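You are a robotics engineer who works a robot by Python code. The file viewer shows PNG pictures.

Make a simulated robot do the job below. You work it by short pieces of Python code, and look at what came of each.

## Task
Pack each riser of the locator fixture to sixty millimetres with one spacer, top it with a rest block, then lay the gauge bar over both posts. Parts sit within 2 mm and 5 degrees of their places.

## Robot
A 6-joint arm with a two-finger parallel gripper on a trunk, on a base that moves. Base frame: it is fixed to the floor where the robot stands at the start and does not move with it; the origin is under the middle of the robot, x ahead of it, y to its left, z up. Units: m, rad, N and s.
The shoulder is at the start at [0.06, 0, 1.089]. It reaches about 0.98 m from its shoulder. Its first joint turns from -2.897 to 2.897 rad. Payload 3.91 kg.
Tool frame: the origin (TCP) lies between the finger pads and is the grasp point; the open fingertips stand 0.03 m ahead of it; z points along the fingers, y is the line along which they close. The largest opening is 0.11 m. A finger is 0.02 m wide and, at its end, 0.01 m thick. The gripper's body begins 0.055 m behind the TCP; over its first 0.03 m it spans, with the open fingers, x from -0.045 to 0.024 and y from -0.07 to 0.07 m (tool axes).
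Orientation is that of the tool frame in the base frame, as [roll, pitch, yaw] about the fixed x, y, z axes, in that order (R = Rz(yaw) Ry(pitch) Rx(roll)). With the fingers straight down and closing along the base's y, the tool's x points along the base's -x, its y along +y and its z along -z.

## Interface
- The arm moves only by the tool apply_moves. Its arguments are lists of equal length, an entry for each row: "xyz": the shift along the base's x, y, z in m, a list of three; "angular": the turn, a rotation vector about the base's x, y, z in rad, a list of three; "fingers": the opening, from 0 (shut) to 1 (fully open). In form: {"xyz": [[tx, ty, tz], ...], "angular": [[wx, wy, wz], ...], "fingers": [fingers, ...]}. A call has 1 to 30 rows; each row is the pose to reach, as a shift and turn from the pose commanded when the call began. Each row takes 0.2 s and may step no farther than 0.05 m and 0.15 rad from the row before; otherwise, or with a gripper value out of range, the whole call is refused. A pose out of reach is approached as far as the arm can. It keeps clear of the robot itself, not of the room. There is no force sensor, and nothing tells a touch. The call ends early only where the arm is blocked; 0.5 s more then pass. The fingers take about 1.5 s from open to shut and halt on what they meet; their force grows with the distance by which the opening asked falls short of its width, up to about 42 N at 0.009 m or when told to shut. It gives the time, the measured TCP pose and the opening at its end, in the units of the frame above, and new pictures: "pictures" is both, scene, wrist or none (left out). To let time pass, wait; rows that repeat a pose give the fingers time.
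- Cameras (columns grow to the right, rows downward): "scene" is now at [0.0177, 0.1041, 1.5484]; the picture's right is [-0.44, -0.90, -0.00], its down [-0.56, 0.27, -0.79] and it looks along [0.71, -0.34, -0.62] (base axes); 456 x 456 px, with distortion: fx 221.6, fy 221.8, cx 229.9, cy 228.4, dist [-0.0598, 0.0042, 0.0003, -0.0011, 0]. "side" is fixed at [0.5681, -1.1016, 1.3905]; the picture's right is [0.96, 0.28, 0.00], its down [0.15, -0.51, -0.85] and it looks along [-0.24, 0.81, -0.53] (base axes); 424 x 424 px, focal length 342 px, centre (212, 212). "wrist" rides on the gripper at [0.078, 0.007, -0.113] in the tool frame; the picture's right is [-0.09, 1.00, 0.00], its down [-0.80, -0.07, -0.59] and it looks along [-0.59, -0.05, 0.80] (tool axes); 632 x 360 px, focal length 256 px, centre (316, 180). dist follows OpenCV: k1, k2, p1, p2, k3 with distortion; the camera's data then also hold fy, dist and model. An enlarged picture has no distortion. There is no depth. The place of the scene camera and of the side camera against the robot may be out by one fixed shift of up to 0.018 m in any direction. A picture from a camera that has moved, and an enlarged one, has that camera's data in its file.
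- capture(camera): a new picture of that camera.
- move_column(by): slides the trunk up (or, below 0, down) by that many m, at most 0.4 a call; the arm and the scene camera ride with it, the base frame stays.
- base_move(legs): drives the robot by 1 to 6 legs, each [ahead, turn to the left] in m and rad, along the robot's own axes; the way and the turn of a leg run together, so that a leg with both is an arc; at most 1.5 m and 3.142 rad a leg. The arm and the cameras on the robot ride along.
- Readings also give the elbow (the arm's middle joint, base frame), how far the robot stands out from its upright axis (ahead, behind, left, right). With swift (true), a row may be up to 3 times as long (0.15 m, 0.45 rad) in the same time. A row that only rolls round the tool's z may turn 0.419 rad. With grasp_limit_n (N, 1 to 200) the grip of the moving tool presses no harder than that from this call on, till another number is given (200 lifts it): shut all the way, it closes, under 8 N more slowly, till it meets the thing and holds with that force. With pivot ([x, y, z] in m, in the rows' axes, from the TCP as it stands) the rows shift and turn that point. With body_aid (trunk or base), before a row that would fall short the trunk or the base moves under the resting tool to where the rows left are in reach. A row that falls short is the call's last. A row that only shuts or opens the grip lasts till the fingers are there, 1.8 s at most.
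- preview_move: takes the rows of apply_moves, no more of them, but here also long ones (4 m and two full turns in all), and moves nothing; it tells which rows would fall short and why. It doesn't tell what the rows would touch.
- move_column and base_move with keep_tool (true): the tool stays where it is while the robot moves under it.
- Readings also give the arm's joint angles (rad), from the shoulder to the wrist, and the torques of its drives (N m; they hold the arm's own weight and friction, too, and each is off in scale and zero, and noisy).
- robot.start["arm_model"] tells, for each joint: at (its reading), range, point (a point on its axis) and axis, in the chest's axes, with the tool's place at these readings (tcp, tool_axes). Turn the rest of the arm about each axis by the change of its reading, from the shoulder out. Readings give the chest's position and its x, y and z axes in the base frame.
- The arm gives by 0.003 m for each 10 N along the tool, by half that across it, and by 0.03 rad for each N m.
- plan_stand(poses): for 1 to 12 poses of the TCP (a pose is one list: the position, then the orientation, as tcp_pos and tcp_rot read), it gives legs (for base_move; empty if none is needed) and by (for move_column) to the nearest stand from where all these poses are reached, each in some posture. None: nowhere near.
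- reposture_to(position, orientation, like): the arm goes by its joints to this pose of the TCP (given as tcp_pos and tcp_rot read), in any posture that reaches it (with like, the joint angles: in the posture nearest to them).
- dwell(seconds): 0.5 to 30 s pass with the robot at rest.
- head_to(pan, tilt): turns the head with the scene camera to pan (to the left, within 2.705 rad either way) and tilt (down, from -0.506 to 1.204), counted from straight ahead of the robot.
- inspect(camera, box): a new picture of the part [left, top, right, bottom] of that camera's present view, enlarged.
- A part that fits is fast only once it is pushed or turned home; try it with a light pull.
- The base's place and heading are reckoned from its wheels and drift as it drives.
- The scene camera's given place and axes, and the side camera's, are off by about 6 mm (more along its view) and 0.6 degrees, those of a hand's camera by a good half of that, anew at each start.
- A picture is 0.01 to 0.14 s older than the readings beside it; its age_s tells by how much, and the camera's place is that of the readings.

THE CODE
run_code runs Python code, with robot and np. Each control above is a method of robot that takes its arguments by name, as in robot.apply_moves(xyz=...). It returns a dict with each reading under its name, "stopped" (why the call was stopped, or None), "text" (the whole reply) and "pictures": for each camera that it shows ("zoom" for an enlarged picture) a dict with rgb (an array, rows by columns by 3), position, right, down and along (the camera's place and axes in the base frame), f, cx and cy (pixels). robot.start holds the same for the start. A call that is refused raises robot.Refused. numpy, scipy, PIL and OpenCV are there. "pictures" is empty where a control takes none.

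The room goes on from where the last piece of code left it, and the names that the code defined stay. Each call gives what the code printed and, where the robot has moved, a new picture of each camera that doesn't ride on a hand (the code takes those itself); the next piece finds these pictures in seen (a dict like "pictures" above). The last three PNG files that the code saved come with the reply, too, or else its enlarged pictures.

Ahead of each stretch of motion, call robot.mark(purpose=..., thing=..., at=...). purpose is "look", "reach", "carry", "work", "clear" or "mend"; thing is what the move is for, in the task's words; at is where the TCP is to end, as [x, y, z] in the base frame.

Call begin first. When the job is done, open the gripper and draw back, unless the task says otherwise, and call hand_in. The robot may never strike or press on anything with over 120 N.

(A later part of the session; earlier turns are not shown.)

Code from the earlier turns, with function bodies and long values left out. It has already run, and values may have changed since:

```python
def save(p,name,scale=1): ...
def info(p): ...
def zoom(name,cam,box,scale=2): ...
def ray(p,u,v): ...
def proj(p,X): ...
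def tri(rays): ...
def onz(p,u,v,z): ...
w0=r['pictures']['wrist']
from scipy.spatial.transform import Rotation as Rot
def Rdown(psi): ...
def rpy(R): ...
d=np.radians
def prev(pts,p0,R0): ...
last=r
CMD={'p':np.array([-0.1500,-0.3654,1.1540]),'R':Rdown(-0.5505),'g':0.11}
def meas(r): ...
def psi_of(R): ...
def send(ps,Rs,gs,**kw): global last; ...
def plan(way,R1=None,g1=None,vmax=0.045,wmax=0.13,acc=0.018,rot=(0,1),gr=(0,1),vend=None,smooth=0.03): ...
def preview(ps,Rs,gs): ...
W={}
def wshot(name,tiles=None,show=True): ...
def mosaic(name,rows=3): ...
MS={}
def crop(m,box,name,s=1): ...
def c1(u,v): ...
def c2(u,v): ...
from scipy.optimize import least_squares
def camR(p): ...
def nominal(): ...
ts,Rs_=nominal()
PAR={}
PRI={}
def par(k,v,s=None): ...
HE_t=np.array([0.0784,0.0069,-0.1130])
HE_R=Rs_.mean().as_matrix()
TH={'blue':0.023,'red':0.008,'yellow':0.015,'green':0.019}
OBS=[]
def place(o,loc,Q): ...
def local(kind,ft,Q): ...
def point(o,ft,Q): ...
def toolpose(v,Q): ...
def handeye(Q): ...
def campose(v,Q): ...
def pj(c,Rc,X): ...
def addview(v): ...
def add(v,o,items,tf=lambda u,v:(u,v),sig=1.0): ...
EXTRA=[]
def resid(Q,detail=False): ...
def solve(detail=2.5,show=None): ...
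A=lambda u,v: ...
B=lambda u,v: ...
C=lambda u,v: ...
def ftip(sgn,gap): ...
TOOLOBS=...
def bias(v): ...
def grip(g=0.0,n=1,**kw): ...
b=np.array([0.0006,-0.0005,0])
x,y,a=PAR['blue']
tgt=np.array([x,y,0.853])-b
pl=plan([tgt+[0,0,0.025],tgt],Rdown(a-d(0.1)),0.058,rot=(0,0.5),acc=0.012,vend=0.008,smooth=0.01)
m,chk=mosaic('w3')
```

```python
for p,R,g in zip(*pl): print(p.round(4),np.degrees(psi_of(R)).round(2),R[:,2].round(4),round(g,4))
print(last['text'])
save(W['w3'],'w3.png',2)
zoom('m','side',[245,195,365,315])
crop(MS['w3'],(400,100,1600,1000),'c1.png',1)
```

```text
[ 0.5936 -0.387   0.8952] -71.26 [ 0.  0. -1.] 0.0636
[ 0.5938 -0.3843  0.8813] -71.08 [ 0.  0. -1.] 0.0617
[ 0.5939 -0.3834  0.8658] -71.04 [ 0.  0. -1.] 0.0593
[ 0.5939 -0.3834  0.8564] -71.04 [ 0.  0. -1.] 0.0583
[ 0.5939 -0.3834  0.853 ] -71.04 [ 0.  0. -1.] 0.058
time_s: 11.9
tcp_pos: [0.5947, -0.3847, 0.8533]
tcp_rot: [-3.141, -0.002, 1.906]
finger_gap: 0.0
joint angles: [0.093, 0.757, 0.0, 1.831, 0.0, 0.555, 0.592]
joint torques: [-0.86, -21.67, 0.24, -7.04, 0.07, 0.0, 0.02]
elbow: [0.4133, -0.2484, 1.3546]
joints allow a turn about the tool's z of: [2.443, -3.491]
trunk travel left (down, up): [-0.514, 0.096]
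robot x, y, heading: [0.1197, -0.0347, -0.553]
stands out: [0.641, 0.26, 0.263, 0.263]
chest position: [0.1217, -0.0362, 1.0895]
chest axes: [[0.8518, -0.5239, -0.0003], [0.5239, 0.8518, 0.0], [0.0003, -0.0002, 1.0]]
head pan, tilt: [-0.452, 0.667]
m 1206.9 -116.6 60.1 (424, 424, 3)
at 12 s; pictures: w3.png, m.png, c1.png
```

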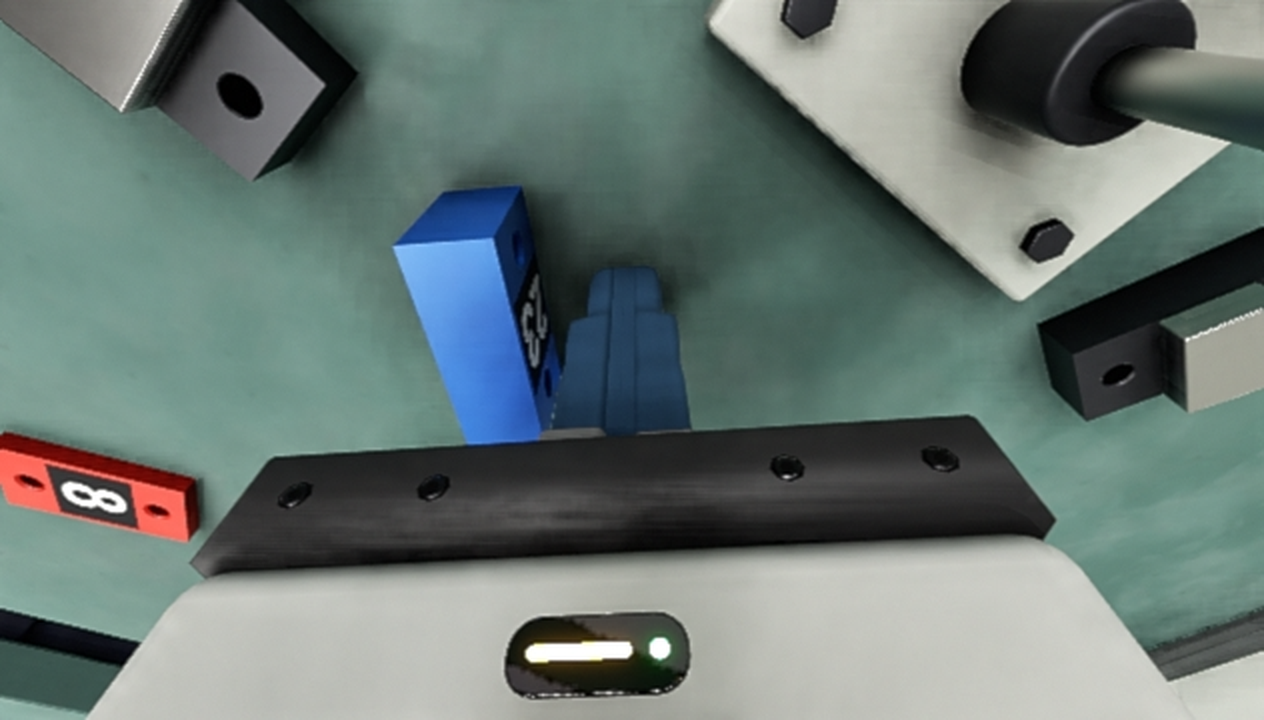

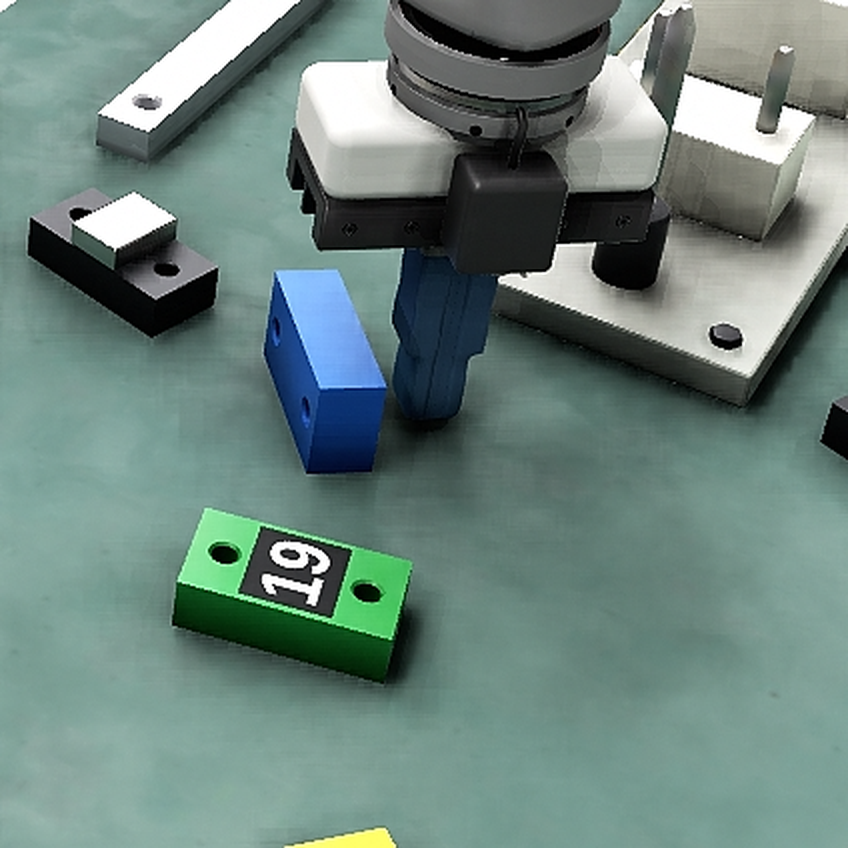

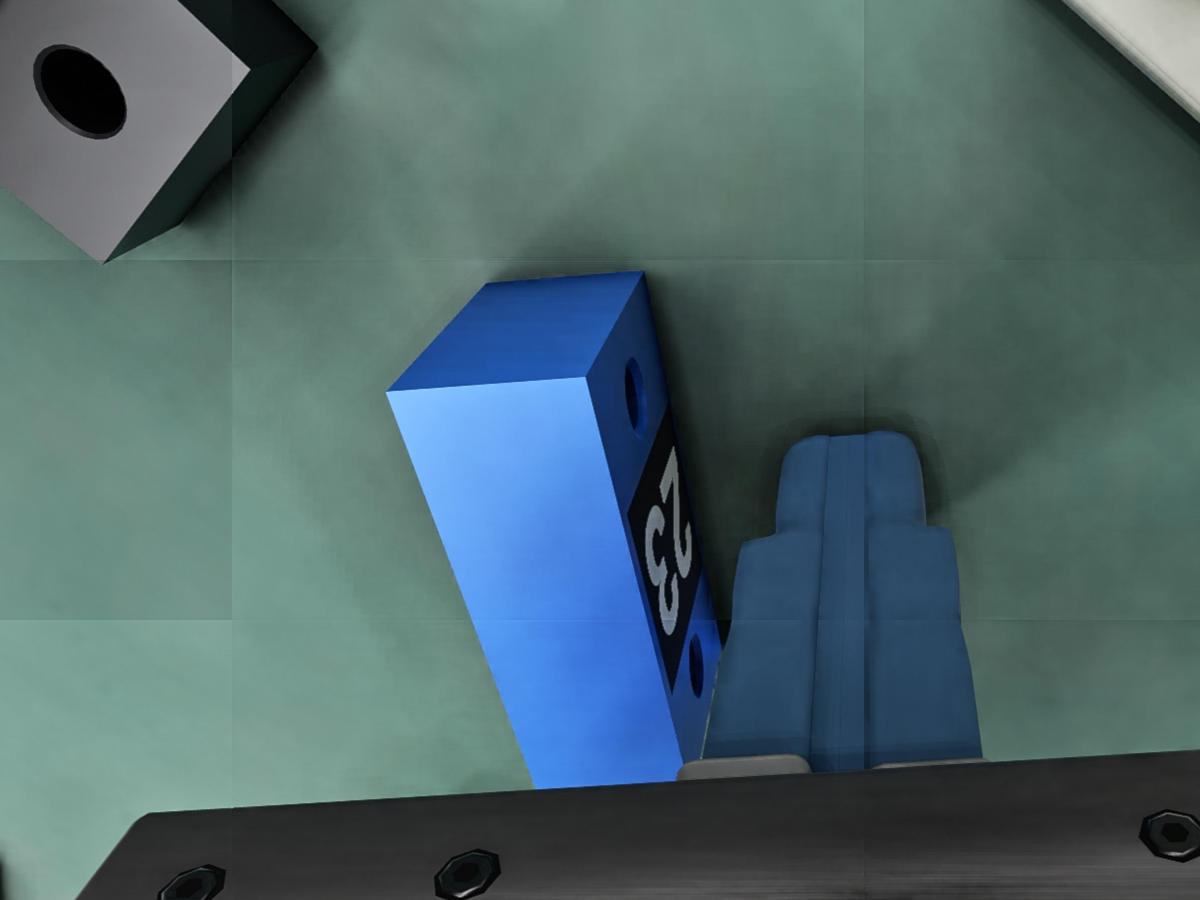

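```python
_local0=local
def local(kind,ft,Q):
    if kind=='blueS':
        L,Wd,H=Q['sp'][0],0.023,Q['sp'][1]
        if ft[0]=='h': return np.array([ft[1]*Q['sp'][2]/2,Wd/2,H/2])
        return np.array([ft[1]*L/2,ft[2]*Wd/2,H if ft[0]=='t' else 0])
    return _local0(kind,ft,Q)
par('blueS',[0.56,-0.40,d(-68)],1)
D=lambda u,v:(400+u,100+v)
add('w3','blueS',[(('t',-1,-1),(386,392)),(('t',-1,1),(586,377)),(('b',-1,-1),(486,284)),(('b',-1,1),(644,271)),(('h',-1),(636.5,398)),(('h',1),(697,665))],D)
add('w3','k1',[(('t',1,1),(251,69)),(('t',1,-1),(103,264)),(('b',1,1),(318,47)),(('h',1),(80,91.5))],D)
X2=lambda u,v:(2*u,2*v)
add('w3','k2',[(('t',-1,1),(1073,357)),(('t',-1,-1),(1087,421)),(('b',-1,1),(1037,324)),(('h',-1),(1118,374.5))],X2,2.)
add('w3','red',[(('t',1,1),(183,493)),(('t',1,-1),(189,542)),(('b',1,1),(197,478)),(('h',1),(156,512)),(('h',-1),(29,483))],X2,2.)
add('w3','free',[('boltFR',(1049,241.5))],X2,2.)
TOOLOBS.append(('f0',lambda Q:np.array([Q['fing'][0],0,Q['fing'][1]]),np.array(D(846.5,434.5)),2.))
solve()
def bp(v,u_,v_,z):
    c,Rc=campose(v,PAR); dd=Rc@np.array([(u_-1264)/1024,(v_-720)/1024,1]); return c+dd*(z-c[2])/dd[2]
zt=PAR['zt'][0]
for a_,b_ in [((386,392),(536,789)),((586,377),(681,762))]:
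    e=bp('w3',*D(*b_),zt+0.038)-bp('w3',*D(*a_),zt+0.038); print(np.degrees(np.arctan2(e[1],e[0])))
p,R=toolpose('w3',PAR); print('in tool',R.T@(place('blueS',[0,0,0],PAR)-p), np.degrees(PAR['blueS'][2]))
for o in('k1',):
    for s1 in(-1,1): print(o,place(o,[0.034,s1*0.017,0],PAR).round(4))
for s1 in (-1,1):
  for vv in (-0.0115,-0.0495): print('landing corner',place('blueS',[s1*0.034,vv,0],PAR).round(4))
print('green',[bp('w1',*B(*q),zt+0.019).round(4) for q in [(941,849),(898,951)]], bp('w1',*B(946,811),zt).round(4), bp('w1',*B(790,759),zt).round(4))
```

```text
rms 0.57
w3 k2 ('t', -1, 1) [ 0.5 -4.8]
tool f+110 [ 0.3 -2.5]
he_t [0.47 1.64 2.  ] +- [1.23 0.39 1.72]
he_r [ 0.28  2.97 -2.3 ] +- [1.33 1.79 3.54]
zt [817.57] +- [1.85]
sp [67.98 37.97 46.1 ] +- [0.26 0.17 0.18]
rb [68.14 33.82 17.74] +- [0.25 0.16 0.15]
blue [  594.47  -383.67 -1238.51] +- [0.5  1.23 4.  ]
red [ 400.55 -531.68 -172.3 ] +- [0.97 1.61 4.56]
k1 [ 476.66 -335.57 -630.53] +- [0.61 1.27 4.54]
k2 [ 767.33 -349.53  837.17] +- [0.83 1.37 4.22]
nom [ 0.18 -0.42  0.03  0.26  0.06  0.35] +- [0.27 0.33 0.26 1.11 1.09 1.12]
v_w1 [-0.59  0.13 -0.31  0.17  0.56 -1.25] +- [0.32 0.3  0.37 1.24 1.15 1.06]
v_w2 [-0.3  -0.21  0.17 -0.35 -1.23  1.19] +- [0.3  0.27 0.26 1.22 1.13 1.06]
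boltFR [ 698.05 -333.75  835.43] +- [0.96 1.27 2.09]
fing [10.01 29.95  0.4 ] +- [0.95 0.5  0.5 ]
blueS [  557.54  -395.74 -1242.39] +- [0.5  1.24 4.62]
v_w3 [-0.29  0.22  0.04  0.14 -0.79  0.56] +- [0.31 0.28 0.32 1.23 1.2  1.1 ]
-71.27266509388211
-71.57207614174202
in tool [ 0.00145569 -0.03852141  0.03575843] -71.1837086727581
k1 [ 0.4941 -0.3693  0.8176]
k1 [ 0.5141 -0.3419  0.8176]
landing corner [ 0.5357 -0.3673  0.8176]
landing corner [ 0.4997 -0.3795  0.8176]
landing corner [ 0.5576 -0.4316  0.8176]
landing corner [ 0.5217 -0.4439  0.8176]
green [array([ 0.5941, -0.4879,  0.8366]), array([ 0.5903, -0.5258,  0.8366])] [ 0.5944 -0.4886  0.8176] [ 0.5501 -0.4834  0.8176]
at 12 s; pictures: none, as the robot has not moved
```

```python
a=PAR['blueS'][2]; ev=np.array([-np.sin(a),np.cos(a),0]); eu=np.array([np.cos(a),np.sin(a),0])
P0=CMD['p'].copy()
yz=[(-0.002,0.860),(-0.006,0.870),(-0.012,0.8755),(-0.017,0.8766)]
for th in np.radians([63,72,81,90,99,106]):
    yz.append((-0.017+0.0402*(np.cos(th)-np.cos(d(55.1))),0.8766+0.0402*(np.sin(th)-np.sin(d(55.1)))))
yz+=[(-0.057,0.888),(-0.061,0.894)]
ps=[np.array([*(P0+ev*y_)[:2],z_]) for y_,z_ in yz]
robot.mark(purpose='mend',thing='23 mm spacer',at=ps[-1].tolist())
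out=send(ps,[CMD['R']]*len(ps),[0.0]*len(ps)); print(out['text'])
wshot('w4')
```

```text
t 14.7 stopped None tcp [ 0.5361 -0.4046  0.894 ] psi -70.79 err mm [-0.1 -1.5  0. ] rot err deg [ 0.14 -0.05  0.24] gap 0.0
time_s: 14.7
tcp_pos: [0.5361, -0.4046, 0.894]
tcp_rot: [3.14, -0.002, 1.906]
finger_gap: 0.0
joint angles: [0.194, 0.628, 0.0, 1.946, 0.0, 0.569, 0.489]
joint torques: [-0.35, -19.88, 0.12, -7.34, -0.12, 0.16, 0.02]
elbow: [0.3671, -0.2436, 1.3921]
joints allow a turn about the tool's z of: [2.443, -3.491]
trunk travel left (down, up): [-0.514, 0.096]
robot x, y, heading: [0.1197, -0.0347, -0.553]
stands out: [0.601, 0.26, 0.263, 0.263]
chest position: [0.1216, -0.0362, 1.0895]
chest axes: [[0.8518, -0.5239, -0.0002], [0.5239, 0.8518, 0.0], [0.0002, -0.0001, 1.0]]
head pan, tilt: [-0.452, 0.667]
at 15 s; pictures: scene, side, w4.png
```

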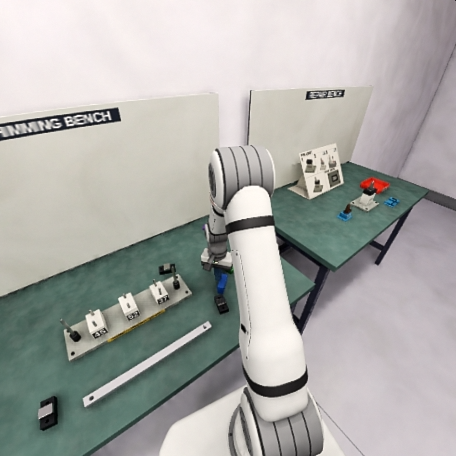

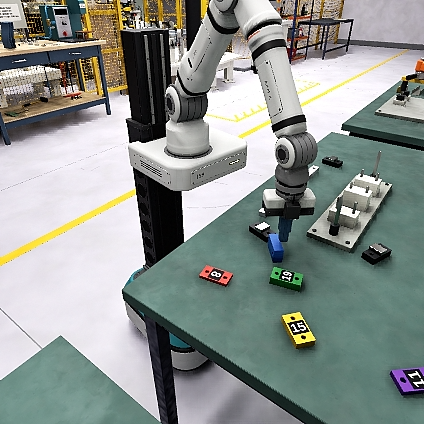

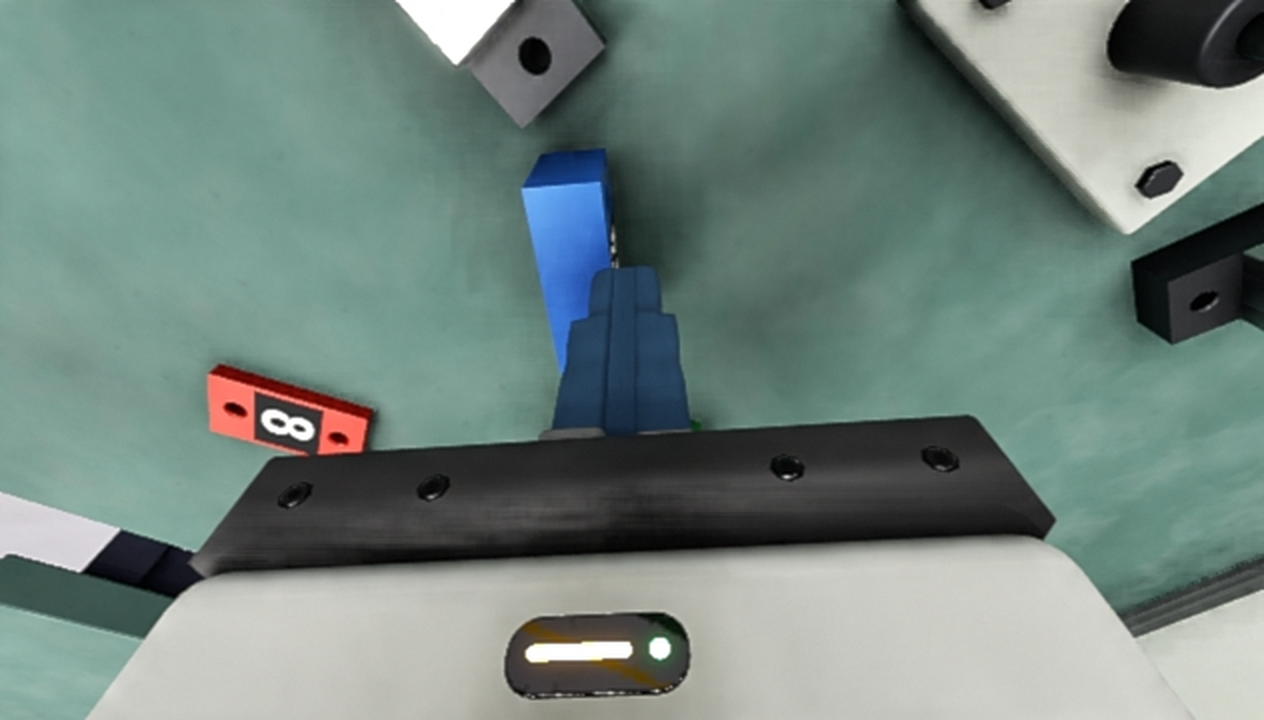

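```python
m,chk=mosaic('w4'); crop(m,(350,0,1550,950),'c1.png',1); crop(m,(1700,0,2528,760),'c2.png',1)
```

```text
at 15 s; pictures: c1.png, c2.png
```

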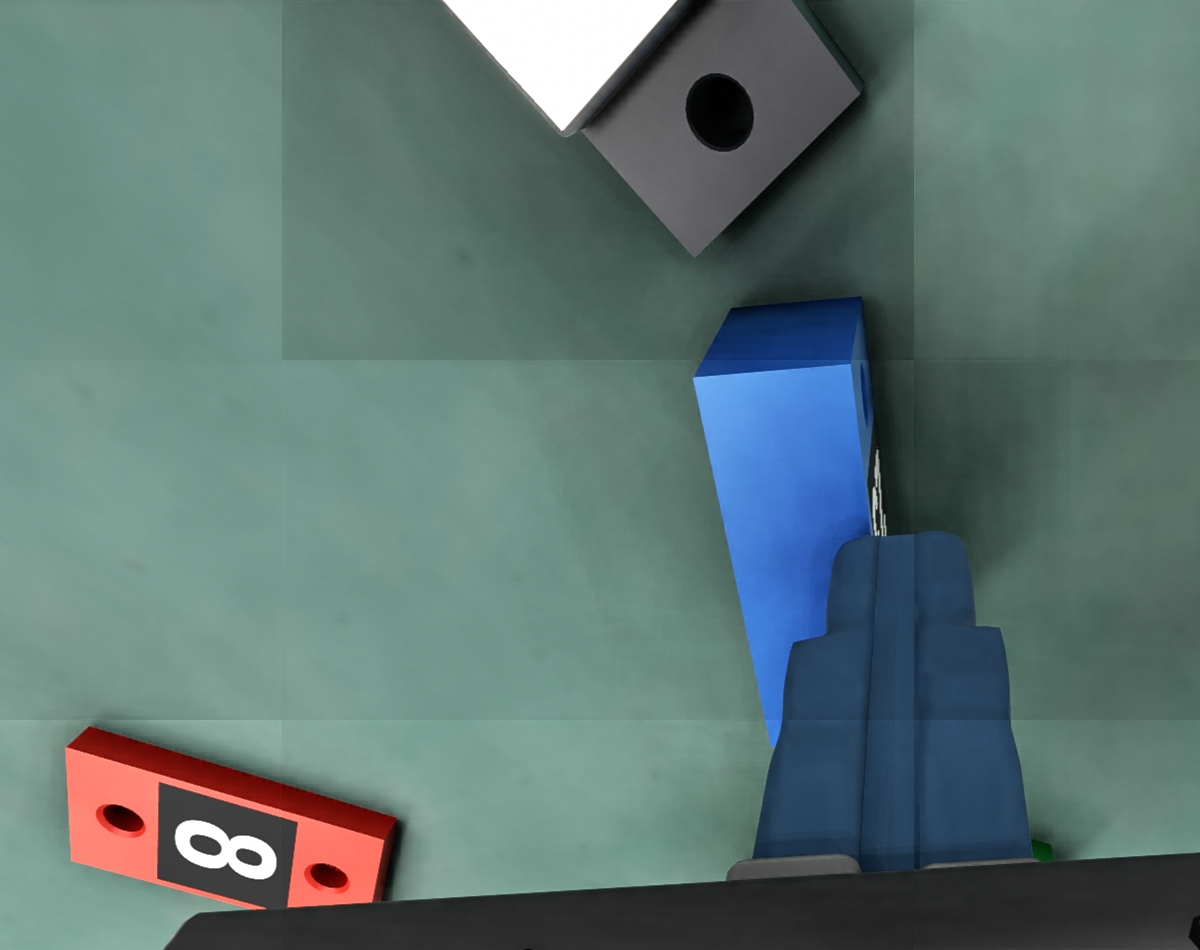

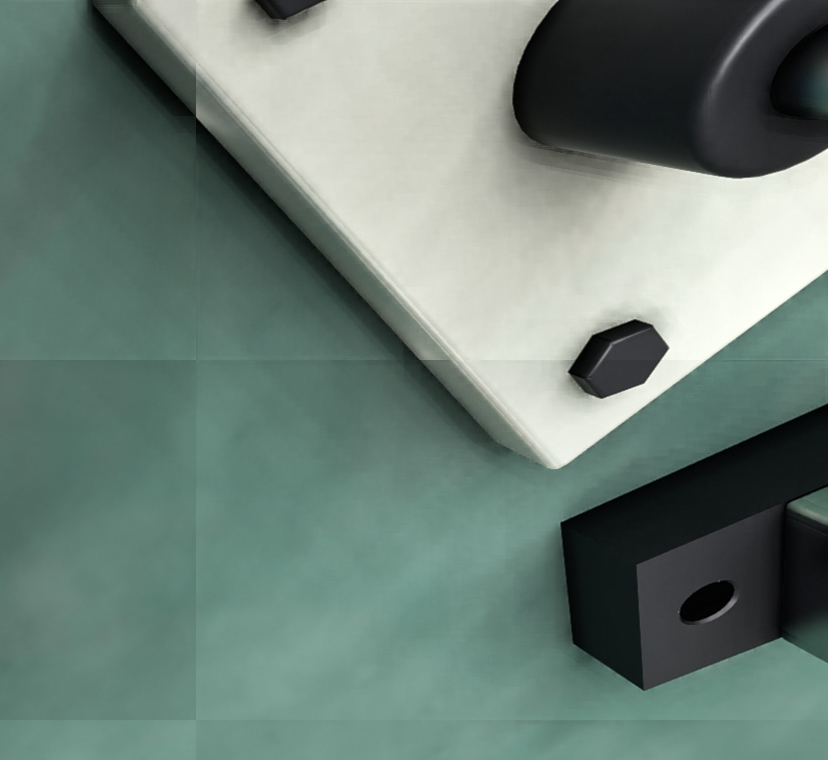

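```python
_local1=local
def local(kind,ft,Q): return _local1(kind.rstrip('_'),ft,Q)
par('blueS_',[0.52,-0.41,d(-71)],1)
D=lambda u,v:(350+u,v); E=lambda u,v:(1700+u,v)
add('w4','blueS_',[(('t',-1,-1),(693.5,377.5)),(('t',-1,1),(850.5,364)),(('b',-1,-1),(731.5,308)),(('b',-1,1),(861.5,296.5))],D)
add('w4','k1',[(('t',1,1),(861,93)),(('t',1,-1),(694,257.5)),(('h',1),(719.5,112))],D)
add('w4','red',[(('t',-1,1),(66,746)),(('t',-1,-1),(71,862)),(('b',-1,1),(90,726)),(('b',1,1),(398,818)),(('t',1,1),(385,838)),(('h',-1),(120.5,820.5)),(('h',1),(326.5,878))],D)
add('w4','k2',[(('t',-1,1),(637,565)),(('t',-1,-1),(644,690)),(('b',-1,1),(560,522)),(('b',-1,-1),(573,644)),(('h',-1),(709,602))],E)
add('w4','free',[('boltFR',(627.5,361))],E,1.5)
solve(show=['he_t','he_r','zt','sp','rb','blueS_','k1','k2','red'])
zt=PAR['zt'][0]
for a_,b_ in [((693.5,377.5),(770,742)),((850.5,364),(871,535))]:
    e=bp('w4',*D(*b_),zt+0.038)-bp('w4',*D(*a_),zt+0.038); print(np.degrees(np.arctan2(e[1],e[0])))
for v in ('w1','w2','w3','w4'): print((bias(v)[0]*1e3).round(2),np.degrees(bias(v)[1]).round(2))
a=PAR['blueS_'][2]; en=np.array([-np.sin(a),np.cos(a),0]); eu=np.array([np.cos(a),np.sin(a),0]); ez=np.array([0,0,1.])
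cS=place('blueS_',[0,0,0],PAR)
for nm,X in [('k1 corner',place('k1',[0.034,-0.017,0],PAR)),('k1 corner2',place('k1',[0.034,0.017,0],PAR)),('green a',np.array([0.5944,-0.4886,0])),('green b',np.array([0.5501,-0.4834,0])),('post',np.array([0.663,-0.30,0]))]: print(nm,'u',((X-cS)@eu).round(4),'n',((X-cS)@en).round(4))
def lean(al): # tool leaning toward +n by al
    ax=np.cross(ez,en); return Rot.from_rotvec(ax*al).as_matrix()@Rdown(a+np.pi/2)
print(lean(d(30))[:,2],en)
```

```text
rms 0.59
w3 k2 ('t', -1, 1) [ 0.  -5.2]
he_t [0.41 1.48 1.98] +- [1.22 0.36 1.71]
he_r [ 0.3   3.63 -4.56] +- [1.15 1.59 3.41]
zt [817.31] +- [1.81]
sp [68.07 38.06 46.13] +- [0.22 0.15 0.16]
rb [68.24 33.93 17.8 ] +- [0.22 0.13 0.12]
blueS_ [  520.81  -409.49 -1235.35] +- [0.53 1.24 7.51]
k1 [ 476.4  -336.07 -628.42] +- [0.54 1.24 4.24]
k2 [ 767.5  -349.37  839.59] +- [0.78 1.36 3.95]
red [ 400.67 -532.59 -170.09] +- [0.84 1.51 4.18]
-70.81390073526453
-70.7601983085165
[ 0.75 -1.08 -0.17] [-0.1   0.08  0.02]
[ 0.41 -0.61  0.32] [0.1  0.24 0.24]
[ 0.52 -1.28  0.39] [0.11 0.02 0.27]
[-0.14 -0.76 -0.3 ] [0.2  0.01 0.28]
k1 corner u -0.0463 n -0.0123
k1 corner2 u -0.0657 n 0.0156
green a u 0.0989 n 0.0435
green b u 0.0794 n 0.0033
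post u -0.0566 n 0.1703
[-0.47213205 -0.16459443 -0.8660254 ] [0.9442641  0.32918887 0.        ]
at 15 s; pictures: none, as the robot has not moved
```

```python
def stepg(pl,g,at=0):
    ps,Rs,gs=pl; return ps,Rs,[CMD['g'] if i<at else g for i in range(len(ps))]
BI=np.array([0.0003,-0.0009,0.0]); BR=Rot.from_rotvec(np.radians([0.08,0.08,0.2])).as_matrix()
def cmdR(R): return BR.T@R
Rp=lean(d(30)); tip=cS+en*(-0.002)+eu*0.002+ez*0.023
pre=tip-Rp[:,2]*(0.030+0.045)-BI; gr=tip-Rp[:,2]*0.030-BI
pl=stepg(plan([CMD['p']+[0.003,0.001,0.022],pre+[0,0,0.018],pre],cmdR(Rp),rot=(0.1,0.95),smooth=0.012),0.094,at=2)
robot.mark(purpose='mend',thing='23 mm spacer',at=gr.tolist())
for p,R,g in zip(*pl):
    tp=[p+R@np.array([sx*0.01,sy*g/2,0.03]) for sx in(-1,1) for sy in (-1,1)]; print(p.round(4),'lowest tip',round(min(t[2] for t in tp)-zt,4))
if preview(*pl):
    out=send(*pl); print(out['text']); wshot('w5')
```

```text
[ 0.537  -0.4028  0.9002] lowest tip 0.0529
[ 0.5375 -0.4026  0.9036] lowest tip 0.0561
[ 0.5383 -0.4024  0.9076] lowest tip 0.0577
[ 0.5394 -0.4021  0.9108] lowest tip 0.0596
[ 0.5409 -0.4018  0.9134] lowest tip 0.0612
[ 0.5425 -0.4014  0.9156] lowest tip 0.0625
[ 0.5444 -0.401   0.9175] lowest tip 0.0639
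[ 0.5464 -0.4005  0.9189] lowest tip 0.0651
[ 0.5484 -0.4001  0.9197] lowest tip 0.0659
[ 0.5502 -0.3997  0.9197] lowest tip 0.0662
[ 0.5519 -0.3994  0.9191] lowest tip 0.0663
[ 0.5532 -0.3991  0.9179] lowest tip 0.0659
[ 0.5543 -0.3989  0.9159] lowest tip 0.0651
[ 0.5547 -0.3988  0.9124] lowest tip 0.0629
[ 0.5547 -0.3988  0.9091] lowest tip 0.0605
[ 0.5547 -0.3988  0.9053] lowest tip 0.0569
16 rows: every row is in reach
t 18.3 stopped None tcp [ 0.5563 -0.3993  0.9048] psi 19.06 err mm [ 1.6 -0.5 -0.5] rot err deg [0.1  0.11 0.02] gap 0.094
time_s: 18.3
tcp_pos: [0.5563, -0.3993, 0.9048]
tcp_rot: [3.141, -0.524, -2.809]
finger_gap: 0.094
joint angles: [0.007, 0.773, 0.0, 1.698, -0.461, 1.066, -0.585]
joint torques: [-0.31, -23.2, 0.21, -7.05, -0.28, 0.56, 0.08]
elbow: [0.4319, -0.2285, 1.3496]
joints allow a turn about the tool's z of: [3.491, -2.443]
trunk travel left (down, up): [-0.514, 0.096]
robot x, y, heading: [0.1197, -0.0347, -0.553]
stands out: [0.687, 0.26, 0.263, 0.263]
chest position: [0.1219, -0.0362, 1.0896]
chest axes: [[0.8518, -0.5239, -0.0005], [0.5239, 0.8518, -0.0001], [0.0004, -0.0001, 1.0]]
head pan, tilt: [-0.452, 0.667]
at 18 s; pictures: scene, side, w5.png
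```

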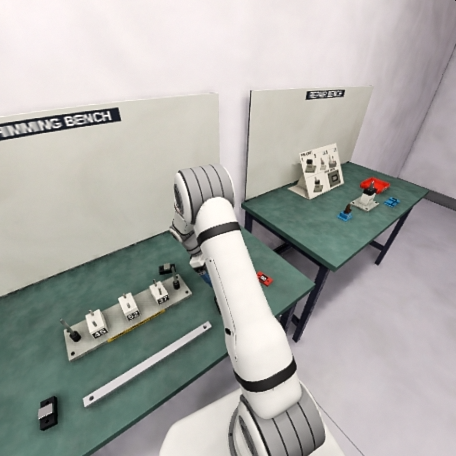

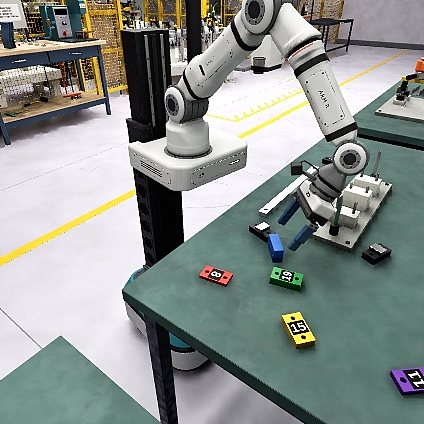

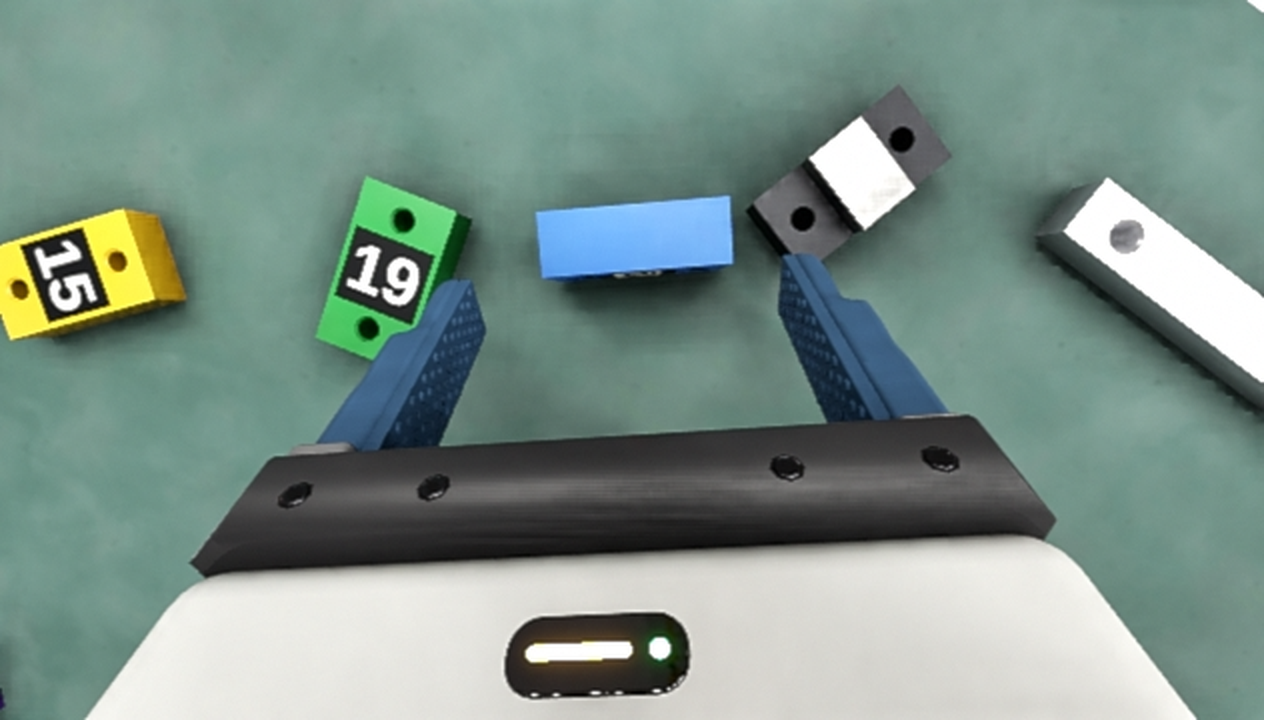

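```python
m,chk=mosaic('w5'); crop(m,(0,300,1100,800),'c1.png',1.3); crop(m,(1000,120,2528,750),'c2.png',1)
zoom('n','side',[250,135,390,275])
```

```text
n 1034.5 -115.1 233.2 (424, 424, 3)
at 18 s; pictures: c1.png, c2.png, n.png
```

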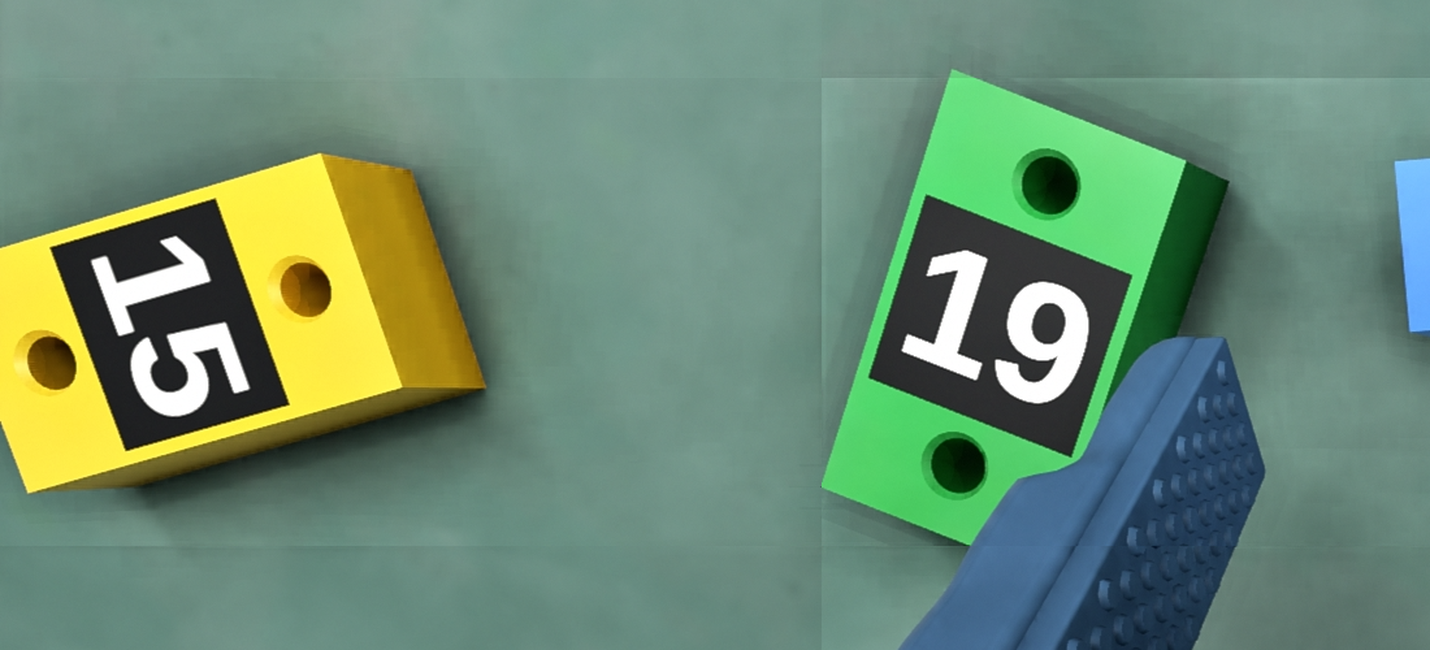

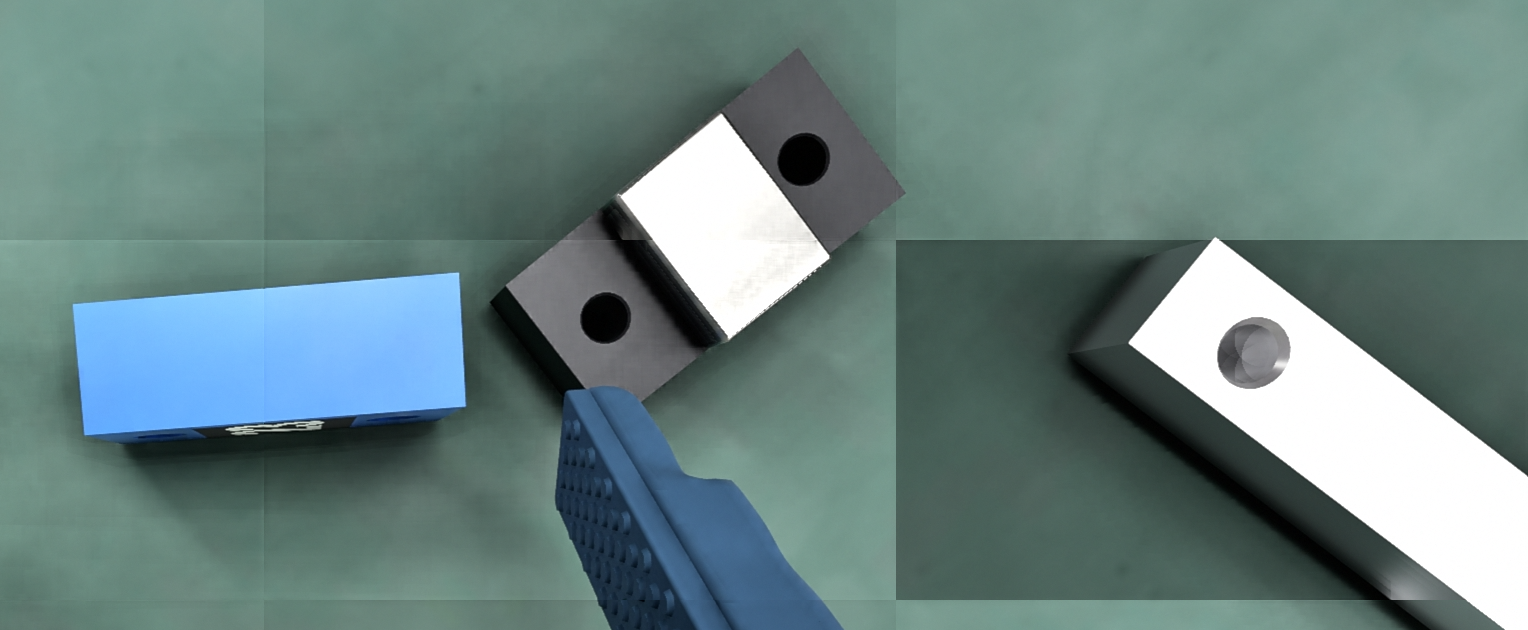

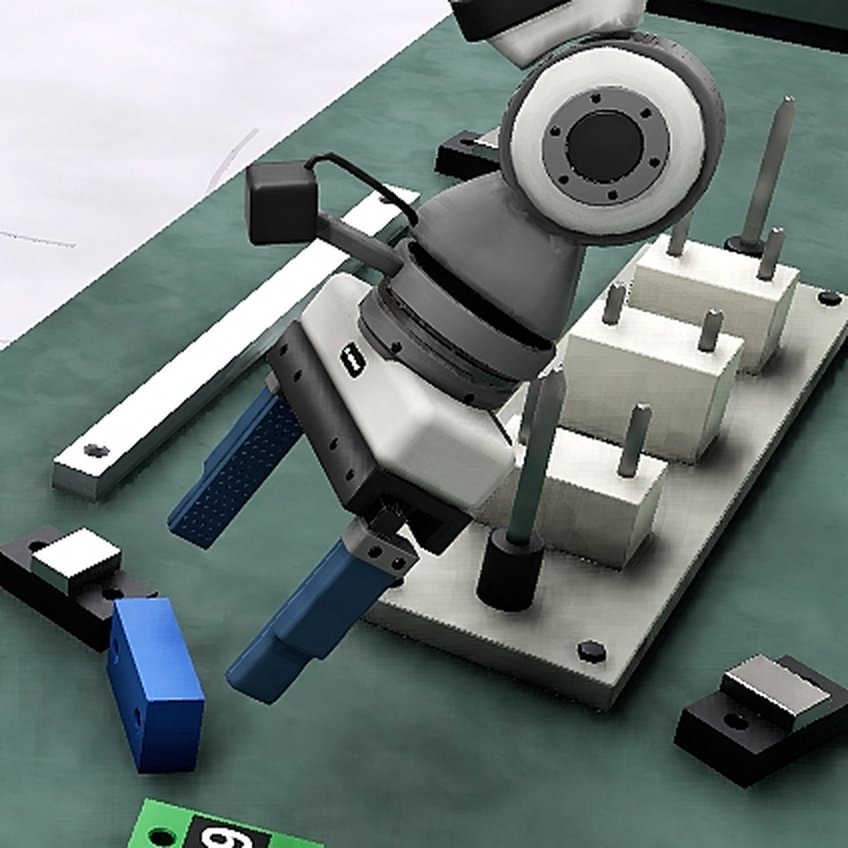

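```python
_local2=local
def local(kind,ft,Q):
    if kind.startswith('bar'):
        L,Wd,H,hs=Q['bd']
        if ft[0]=='h': return np.array([ft[1]*hs/2,0,H])
        return np.array([ft[1]*L/2,ft[2]*Wd/2,H if ft[0]=='t' else 0])
    return _local2(kind,ft,Q)
par('bd',[0.39,0.025,0.016,0.357],np.array([0.01,0.01,0.01,0.005])); par('bar',[0.53,-0.065,d(69)],np.array([0.05,0.05,0.02]))
par('green',[0.56,-0.50,d(-6)],1); par('yellow',[0.59,-0.64,d(-59)],1)
F=lambda u,v:(u/1.3,300+v/1.3); G=lambda u,v:(1000+u,120+v)
add('w5','blueS_',[(('t',1,-1),(73,304)),(('t',-1,-1),(459,273)),(('t',-1,1),(466,407)),(('t',1,1),(84,435))],G)
add('w5','k1',[(('t',-1,-1),(798,48)),(('t',-1,1),(906,192)),(('t',1,-1),(507,286)),(('b',1,-1),(490,303)),(('h',-1),(803.5,159)),(('h',1),(605,317.5))],G)
add('w5','bar',[(('t',-1,1),(1216,237)),(('t',-1,-1),(1128,343)),(('b',-1,-1),(1069,353)),(('h',-1),(1253.5,353))],G)
add('w5','green',[(('t',-1,-1),(952,69)),(('t',-1,1),(1186,160)),(('t',1,-1),(822,487)),(('b',-1,1),(1229,181)),(('h',-1),(1046,184)),(('h',1),(954,466))],F)
add('w1','green',[(('t',1,1),(941,849)),(('t',1,-1),(898,951)),(('b',1,1),(946,811)),(('h',1),(880,890))],B)
add('w5','yellow',[(('t',-1,-1),(321,153)),(('t',-1,1),(402,387)),(('t',1,1),(27,493)),(('b',-1,-1),(412,170)),(('b',-1,1),(486,388)),(('h',-1),(299,289)),(('h',1),(45,363))],F)
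TOOLOBS+= [('f+94',ftip(1,0.094),np.array(G(566,391)),2.),('f-94',ftip(-1,0.094),np.array(F(1225,337)),2.)]
OBS[:]=[o for o in OBS if not(o[0]=='w3' and o[1]=='k2' and o[2]==('t',-1,1))]
solve()
for v in ('w1','w2','w3','w4','w5'): print((bias(v)[0]*1e3).round(2),np.degrees(bias(v)[1]).round(2))
zt=PAR['zt'][0]; a=PAR['blueS_'][2]; en=np.array([-np.sin(a),np.cos(a),0]); eu=np.array([np.cos(a),np.sin(a),0]); cS=place('blueS_',[0,0,0],PAR)
p,R=toolpose('w5',PAR); print('target tip in tool',(R.T@(cS+en*(-0.002)+eu*0.002+ez*0.023-p)*1e3).round(1))
```

```text
rms 0.57
tool f-110 [ 2.7 -1.1]
he_t [1.2  1.32 0.91] +- [0.57 0.27 1.27]
he_r [ 0.22  4.12 -6.03] +- [1.04 1.44 2.3 ]
zt [818.54] +- [1.33]
sp [68.09 38.04 46.1 ] +- [0.19 0.13 0.14]
rb [68.17 33.88 17.8 ] +- [0.19 0.12 0.12]
blue [  594.14  -383.15 -1235.05] +- [0.29 0.47 2.87]
red [ 400.55 -531.92 -168.63] +- [0.63 0.74 3.27]
k1 [ 476.06 -335.42 -626.9 ] +- [0.4  0.5  2.85]
k2 [ 766.97 -348.36  840.37] +- [0.6  0.69 3.02]
nom [ 0.33 -0.42  0.13  0.29  0.92  0.32] +- [0.27 0.29 0.24 0.98 1.   0.98]
v_w1 [-0.68 -0.09 -0.1  -0.79  0.33 -1.52] +- [0.28 0.28 0.3  1.19 1.04 0.9 ]
v_w2 [-0.33 -0.42  0.31 -0.92 -1.23  0.91] +- [0.25 0.25 0.22 1.18 1.   0.89]
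boltFR [ 696.56 -332.59  838.11] +- [0.67 0.59 1.47]
fing [10.41 29.94  0.64] +- [0.5  0.48 0.4 ]
blueS [  557.26  -395.4  -1238.83] +- [0.3  0.46 3.66]
v_w3 [-0.3   0.01  0.24 -0.12 -1.06 -0.05] +- [0.26 0.26 0.26 1.18 1.11 0.96]
blueS_ [  520.41  -408.76 -1237.47] +- [0.32 0.46 3.25]
v_w4 [-0.05  0.75 -0.19  0.74  1.04  0.35] +- [0.26 0.27 0.23 1.22 1.02 0.9 ]
bd [395.75  24.28  15.36 355.59] +- [4.59 0.26 0.33 4.57]
bar [ 533.51  -62.15 1201.96] +- [1.72 2.29 7.19]
green [ 558.33 -503.15 -106.43] +- [0.4  0.57 3.5 ]
yellow [  593.76  -637.36 -1053.48] +- [0.67 0.9  3.71]
v_w5 [-0.65 -0.36 -0.29  0.79  2.15  2.06] +- [0.41 0.39 0.28 1.3  1.48 1.22]
[ 0.72 -1.09 -0.1 ] [-0.13  0.08 -0.01]
[ 0.37 -0.62  0.41] [0.08 0.25 0.21]
[ 0.48 -1.31  0.54] [0.09 0.01 0.24]
[-0.13 -0.79 -0.19] [0.18 0.01 0.26]
[ 0.97 -0.86 -0.75] [0.15 0.23 0.14]
target tip in tool [ 1.5  0.8 73.7]
at 18 s; pictures: none, as the robot has not moved
```

```python
def ok(out,tol=0.003,rt=0.9):
    p,R=meas(out); e=np.linalg.norm(p-CMD['p']-BI); r=np.degrees(Rot.from_matrix(R@CMD['R'].T).magnitude())
    good=e<tol and r<rt and not out['stopped']
    if not good: print('NOT REACHED',e,r,out['text'])
    return good
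tg=CMD['p']+R@np.array([0.0015,0.0008,0.0437])
out=send(*plan([tg],acc=0.006,vend=0.004,vmax=0.012))
if ok(out):
    out=grip(0.0,grasp_limit_n=35)
wshot('w6'); zoom('n','side',[230,150,370,290])
```

```text
t 19.9 stopped None tcp [ 0.533 -0.406  0.867] psi 19.00 err mm [ 0.5 -0.4 -1.2] rot err deg [ 0.1   0.11 -0.04] gap 0.094
t 21.7 stopped None tcp [ 0.5334 -0.4062  0.8667] psi 19.00 err mm [ 0.9 -0.6 -1.5] rot err deg [ 0.1   0.11 -0.04] gap 0.0677
n 1034.5 -54.5 187.8 (424, 424, 3)
at 22 s; pictures: scene, side, w6.png, n.png
```

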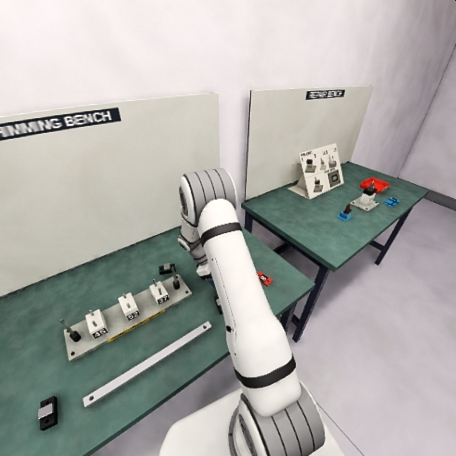

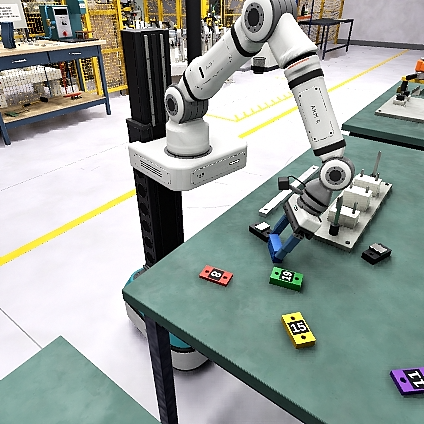

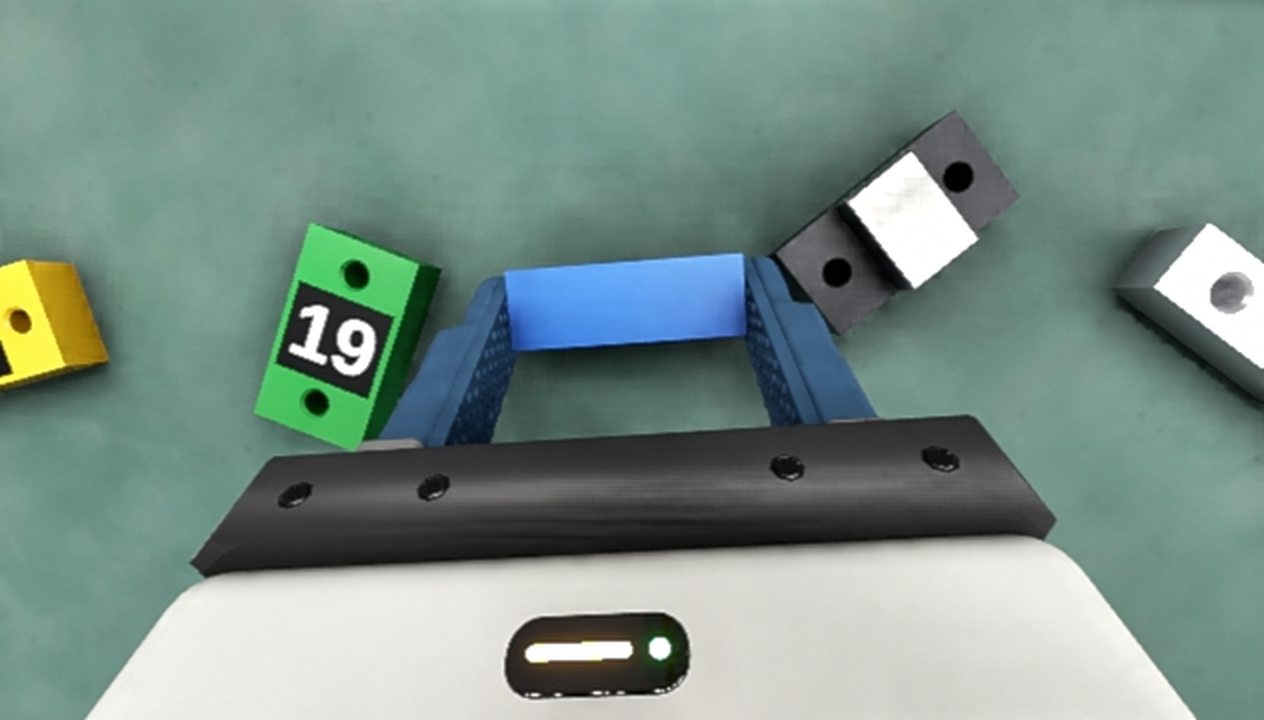

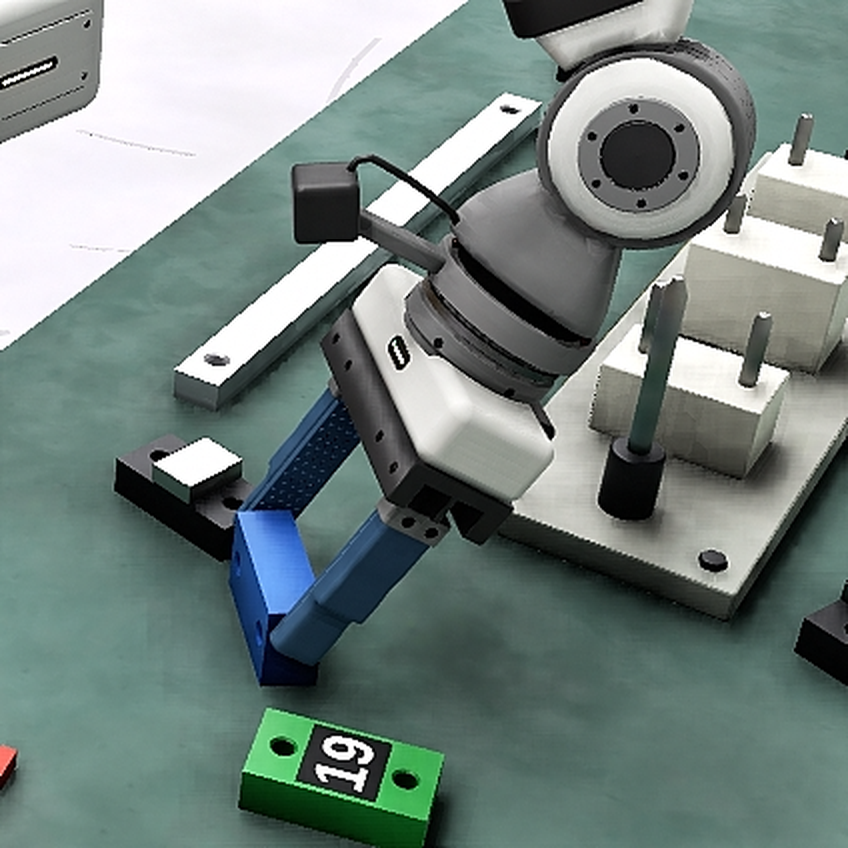

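```python
BI=np.array([0.0007,-0.0007,-0.0008])
pT=CMD['p']+BI; RT=CMD['R'].copy(); ax=np.cross(ez,en)
c0=cS+eu*0.002+ez*0.019; rel=pT-c0
TOT=d(82); hend=0.0007+0.0115*np.sin(TOT)+0.019*np.cos(TOT)
n=17; ps=[];Rs=[]
sm=lambda x:(lambda y:y*y*(3-2*y))(np.clip(x,0,1))
for i in range(1,n+1):
    s=i/n; x_=np.clip((s-0.06)/0.84,0,1); th=TOT*(0.55*x_+0.45*sm(x_))
    h=0.019+0.020*sm(s/0.3)-(0.039-hend)*sm((s-0.6)/0.4)
    c=c0+en*0.057*sm(s/0.8); c[2]=zt+h
    Rr=Rot.from_rotvec(-ax*th).as_matrix(); ps.append(c+Rr@rel-BI); Rs.append(Rr@RT)
    low=h-0.0115*np.sin(th)-0.019*np.cos(th)
    cam=min((ps[-1]+Rs[-1]@np.array(q))[2] for q in ([0.088,0,-0.106],[0.103,0,-0.126]))-zt
    print(i,np.degrees(th).round(1),'part low',low.round(4),'cam low',cam.round(3),'tip low',(min((ps[-1]+Rs[-1]@np.array([sx*0.01,0,0.03]))[2] for sx in(-1,1))-zt).round(4))
edge=c+Rr@(-en*0.0115-ez*0.019); cflat=edge-en*0.019; print(edge,cflat)
pl=(ps,Rs,[0.0]*n)
robot.mark(purpose='mend',thing='23 mm spacer',at=ps[-1].tolist())
if preview(*pl):
    out=send(*pl); print(out['text'])
    if ok(out): out=grip(0.094)
    wshot('w7'); zoom('n','side',[200,150,360,310])
```

```text
1 0.0 part low 0.002 cam low 0.187 tip low 0.0207
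2 3.6 part low 0.0061 cam low 0.191 tip low 0.0259
3 8.2 part low 0.0112 cam low 0.195 tip low 0.0323
4 13.6 part low 0.0154 cam low 0.196 tip low 0.0379
5 19.6 part low 0.0172 cam low 0.192 tip low 0.0409
6 26.1 part low 0.0169 cam low 0.184 tip low 0.0417
7 32.9 part low 0.0168 cam low 0.173 tip low 0.0414
8 39.9 part low 0.017 cam low 0.16 tip low 0.0397
9 46.9 part low 0.0176 cam low 0.145 tip low 0.038
10 53.8 part low 0.0185 cam low 0.129 tip low 0.0363
11 60.4 part low 0.0187 cam low 0.112 tip low 0.0339
12 66.6 part low 0.0167 cam low 0.092 tip low 0.0292
13 72.2 part low 0.0133 cam low 0.072 tip low 0.0233
14 77.0 part low 0.0093 cam low 0.052 tip low 0.017
15 81.0 part low 0.0055 cam low 0.036 tip low 0.0113
16 82.0 part low 0.0021 cam low 0.03 tip low 0.0075
17 82.0 part low 0.0007 cam low 0.028 tip low 0.0061
[ 0.59119901 -0.38637187  0.81923859] [ 0.57324479 -0.39258845  0.81923859]
17 rows: every row is in reach
t 25.6 stopped None tcp [ 0.5491 -0.4014  0.8501] psi 18.77 err mm [ 1.2 -1.2 -0.9] rot err deg [0.1  0.12 0.04] gap 0.0677
time_s: 25.6
tcp_pos: [0.5491, -0.4014, 0.8501]
tcp_rot: [3.136, 0.907, -2.814]
finger_gap: 0.0677
joint angles: [0.494, 0.838, 0.0, 2.063, 1.571, 0.883, -2.831]
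joint torques: [-0.68, -23.79, 0.2, -5.34, 0.34, 1.6, 0.08]
elbow: [0.3344, -0.3459, 1.3269]
joints allow a turn about the tool's z of: [5.76, -0.175]
trunk travel left (down, up): [-0.514, 0.096]
robot x, y, heading: [0.1197, -0.0347, -0.553]
stands out: [0.609, 0.26, 0.263, 0.278]
chest position: [0.1218, -0.0363, 1.0895]
chest axes: [[0.8518, -0.5238, -0.0004], [0.5238, 0.8518, 0.0], [0.0004, -0.0003, 1.0]]
head pan, tilt: [-0.452, 0.667]
t 26.5 stopped None tcp [ 0.549  -0.4009  0.8524] psi 18.77 err mm [ 1.1 -0.7  1.4] rot err deg [0.1  0.12 0.04] gap 0.0938
n 905.2 31.8 164.3 (424, 424, 3)
at 26 s; pictures: scene, side, w7.png, n.png
```

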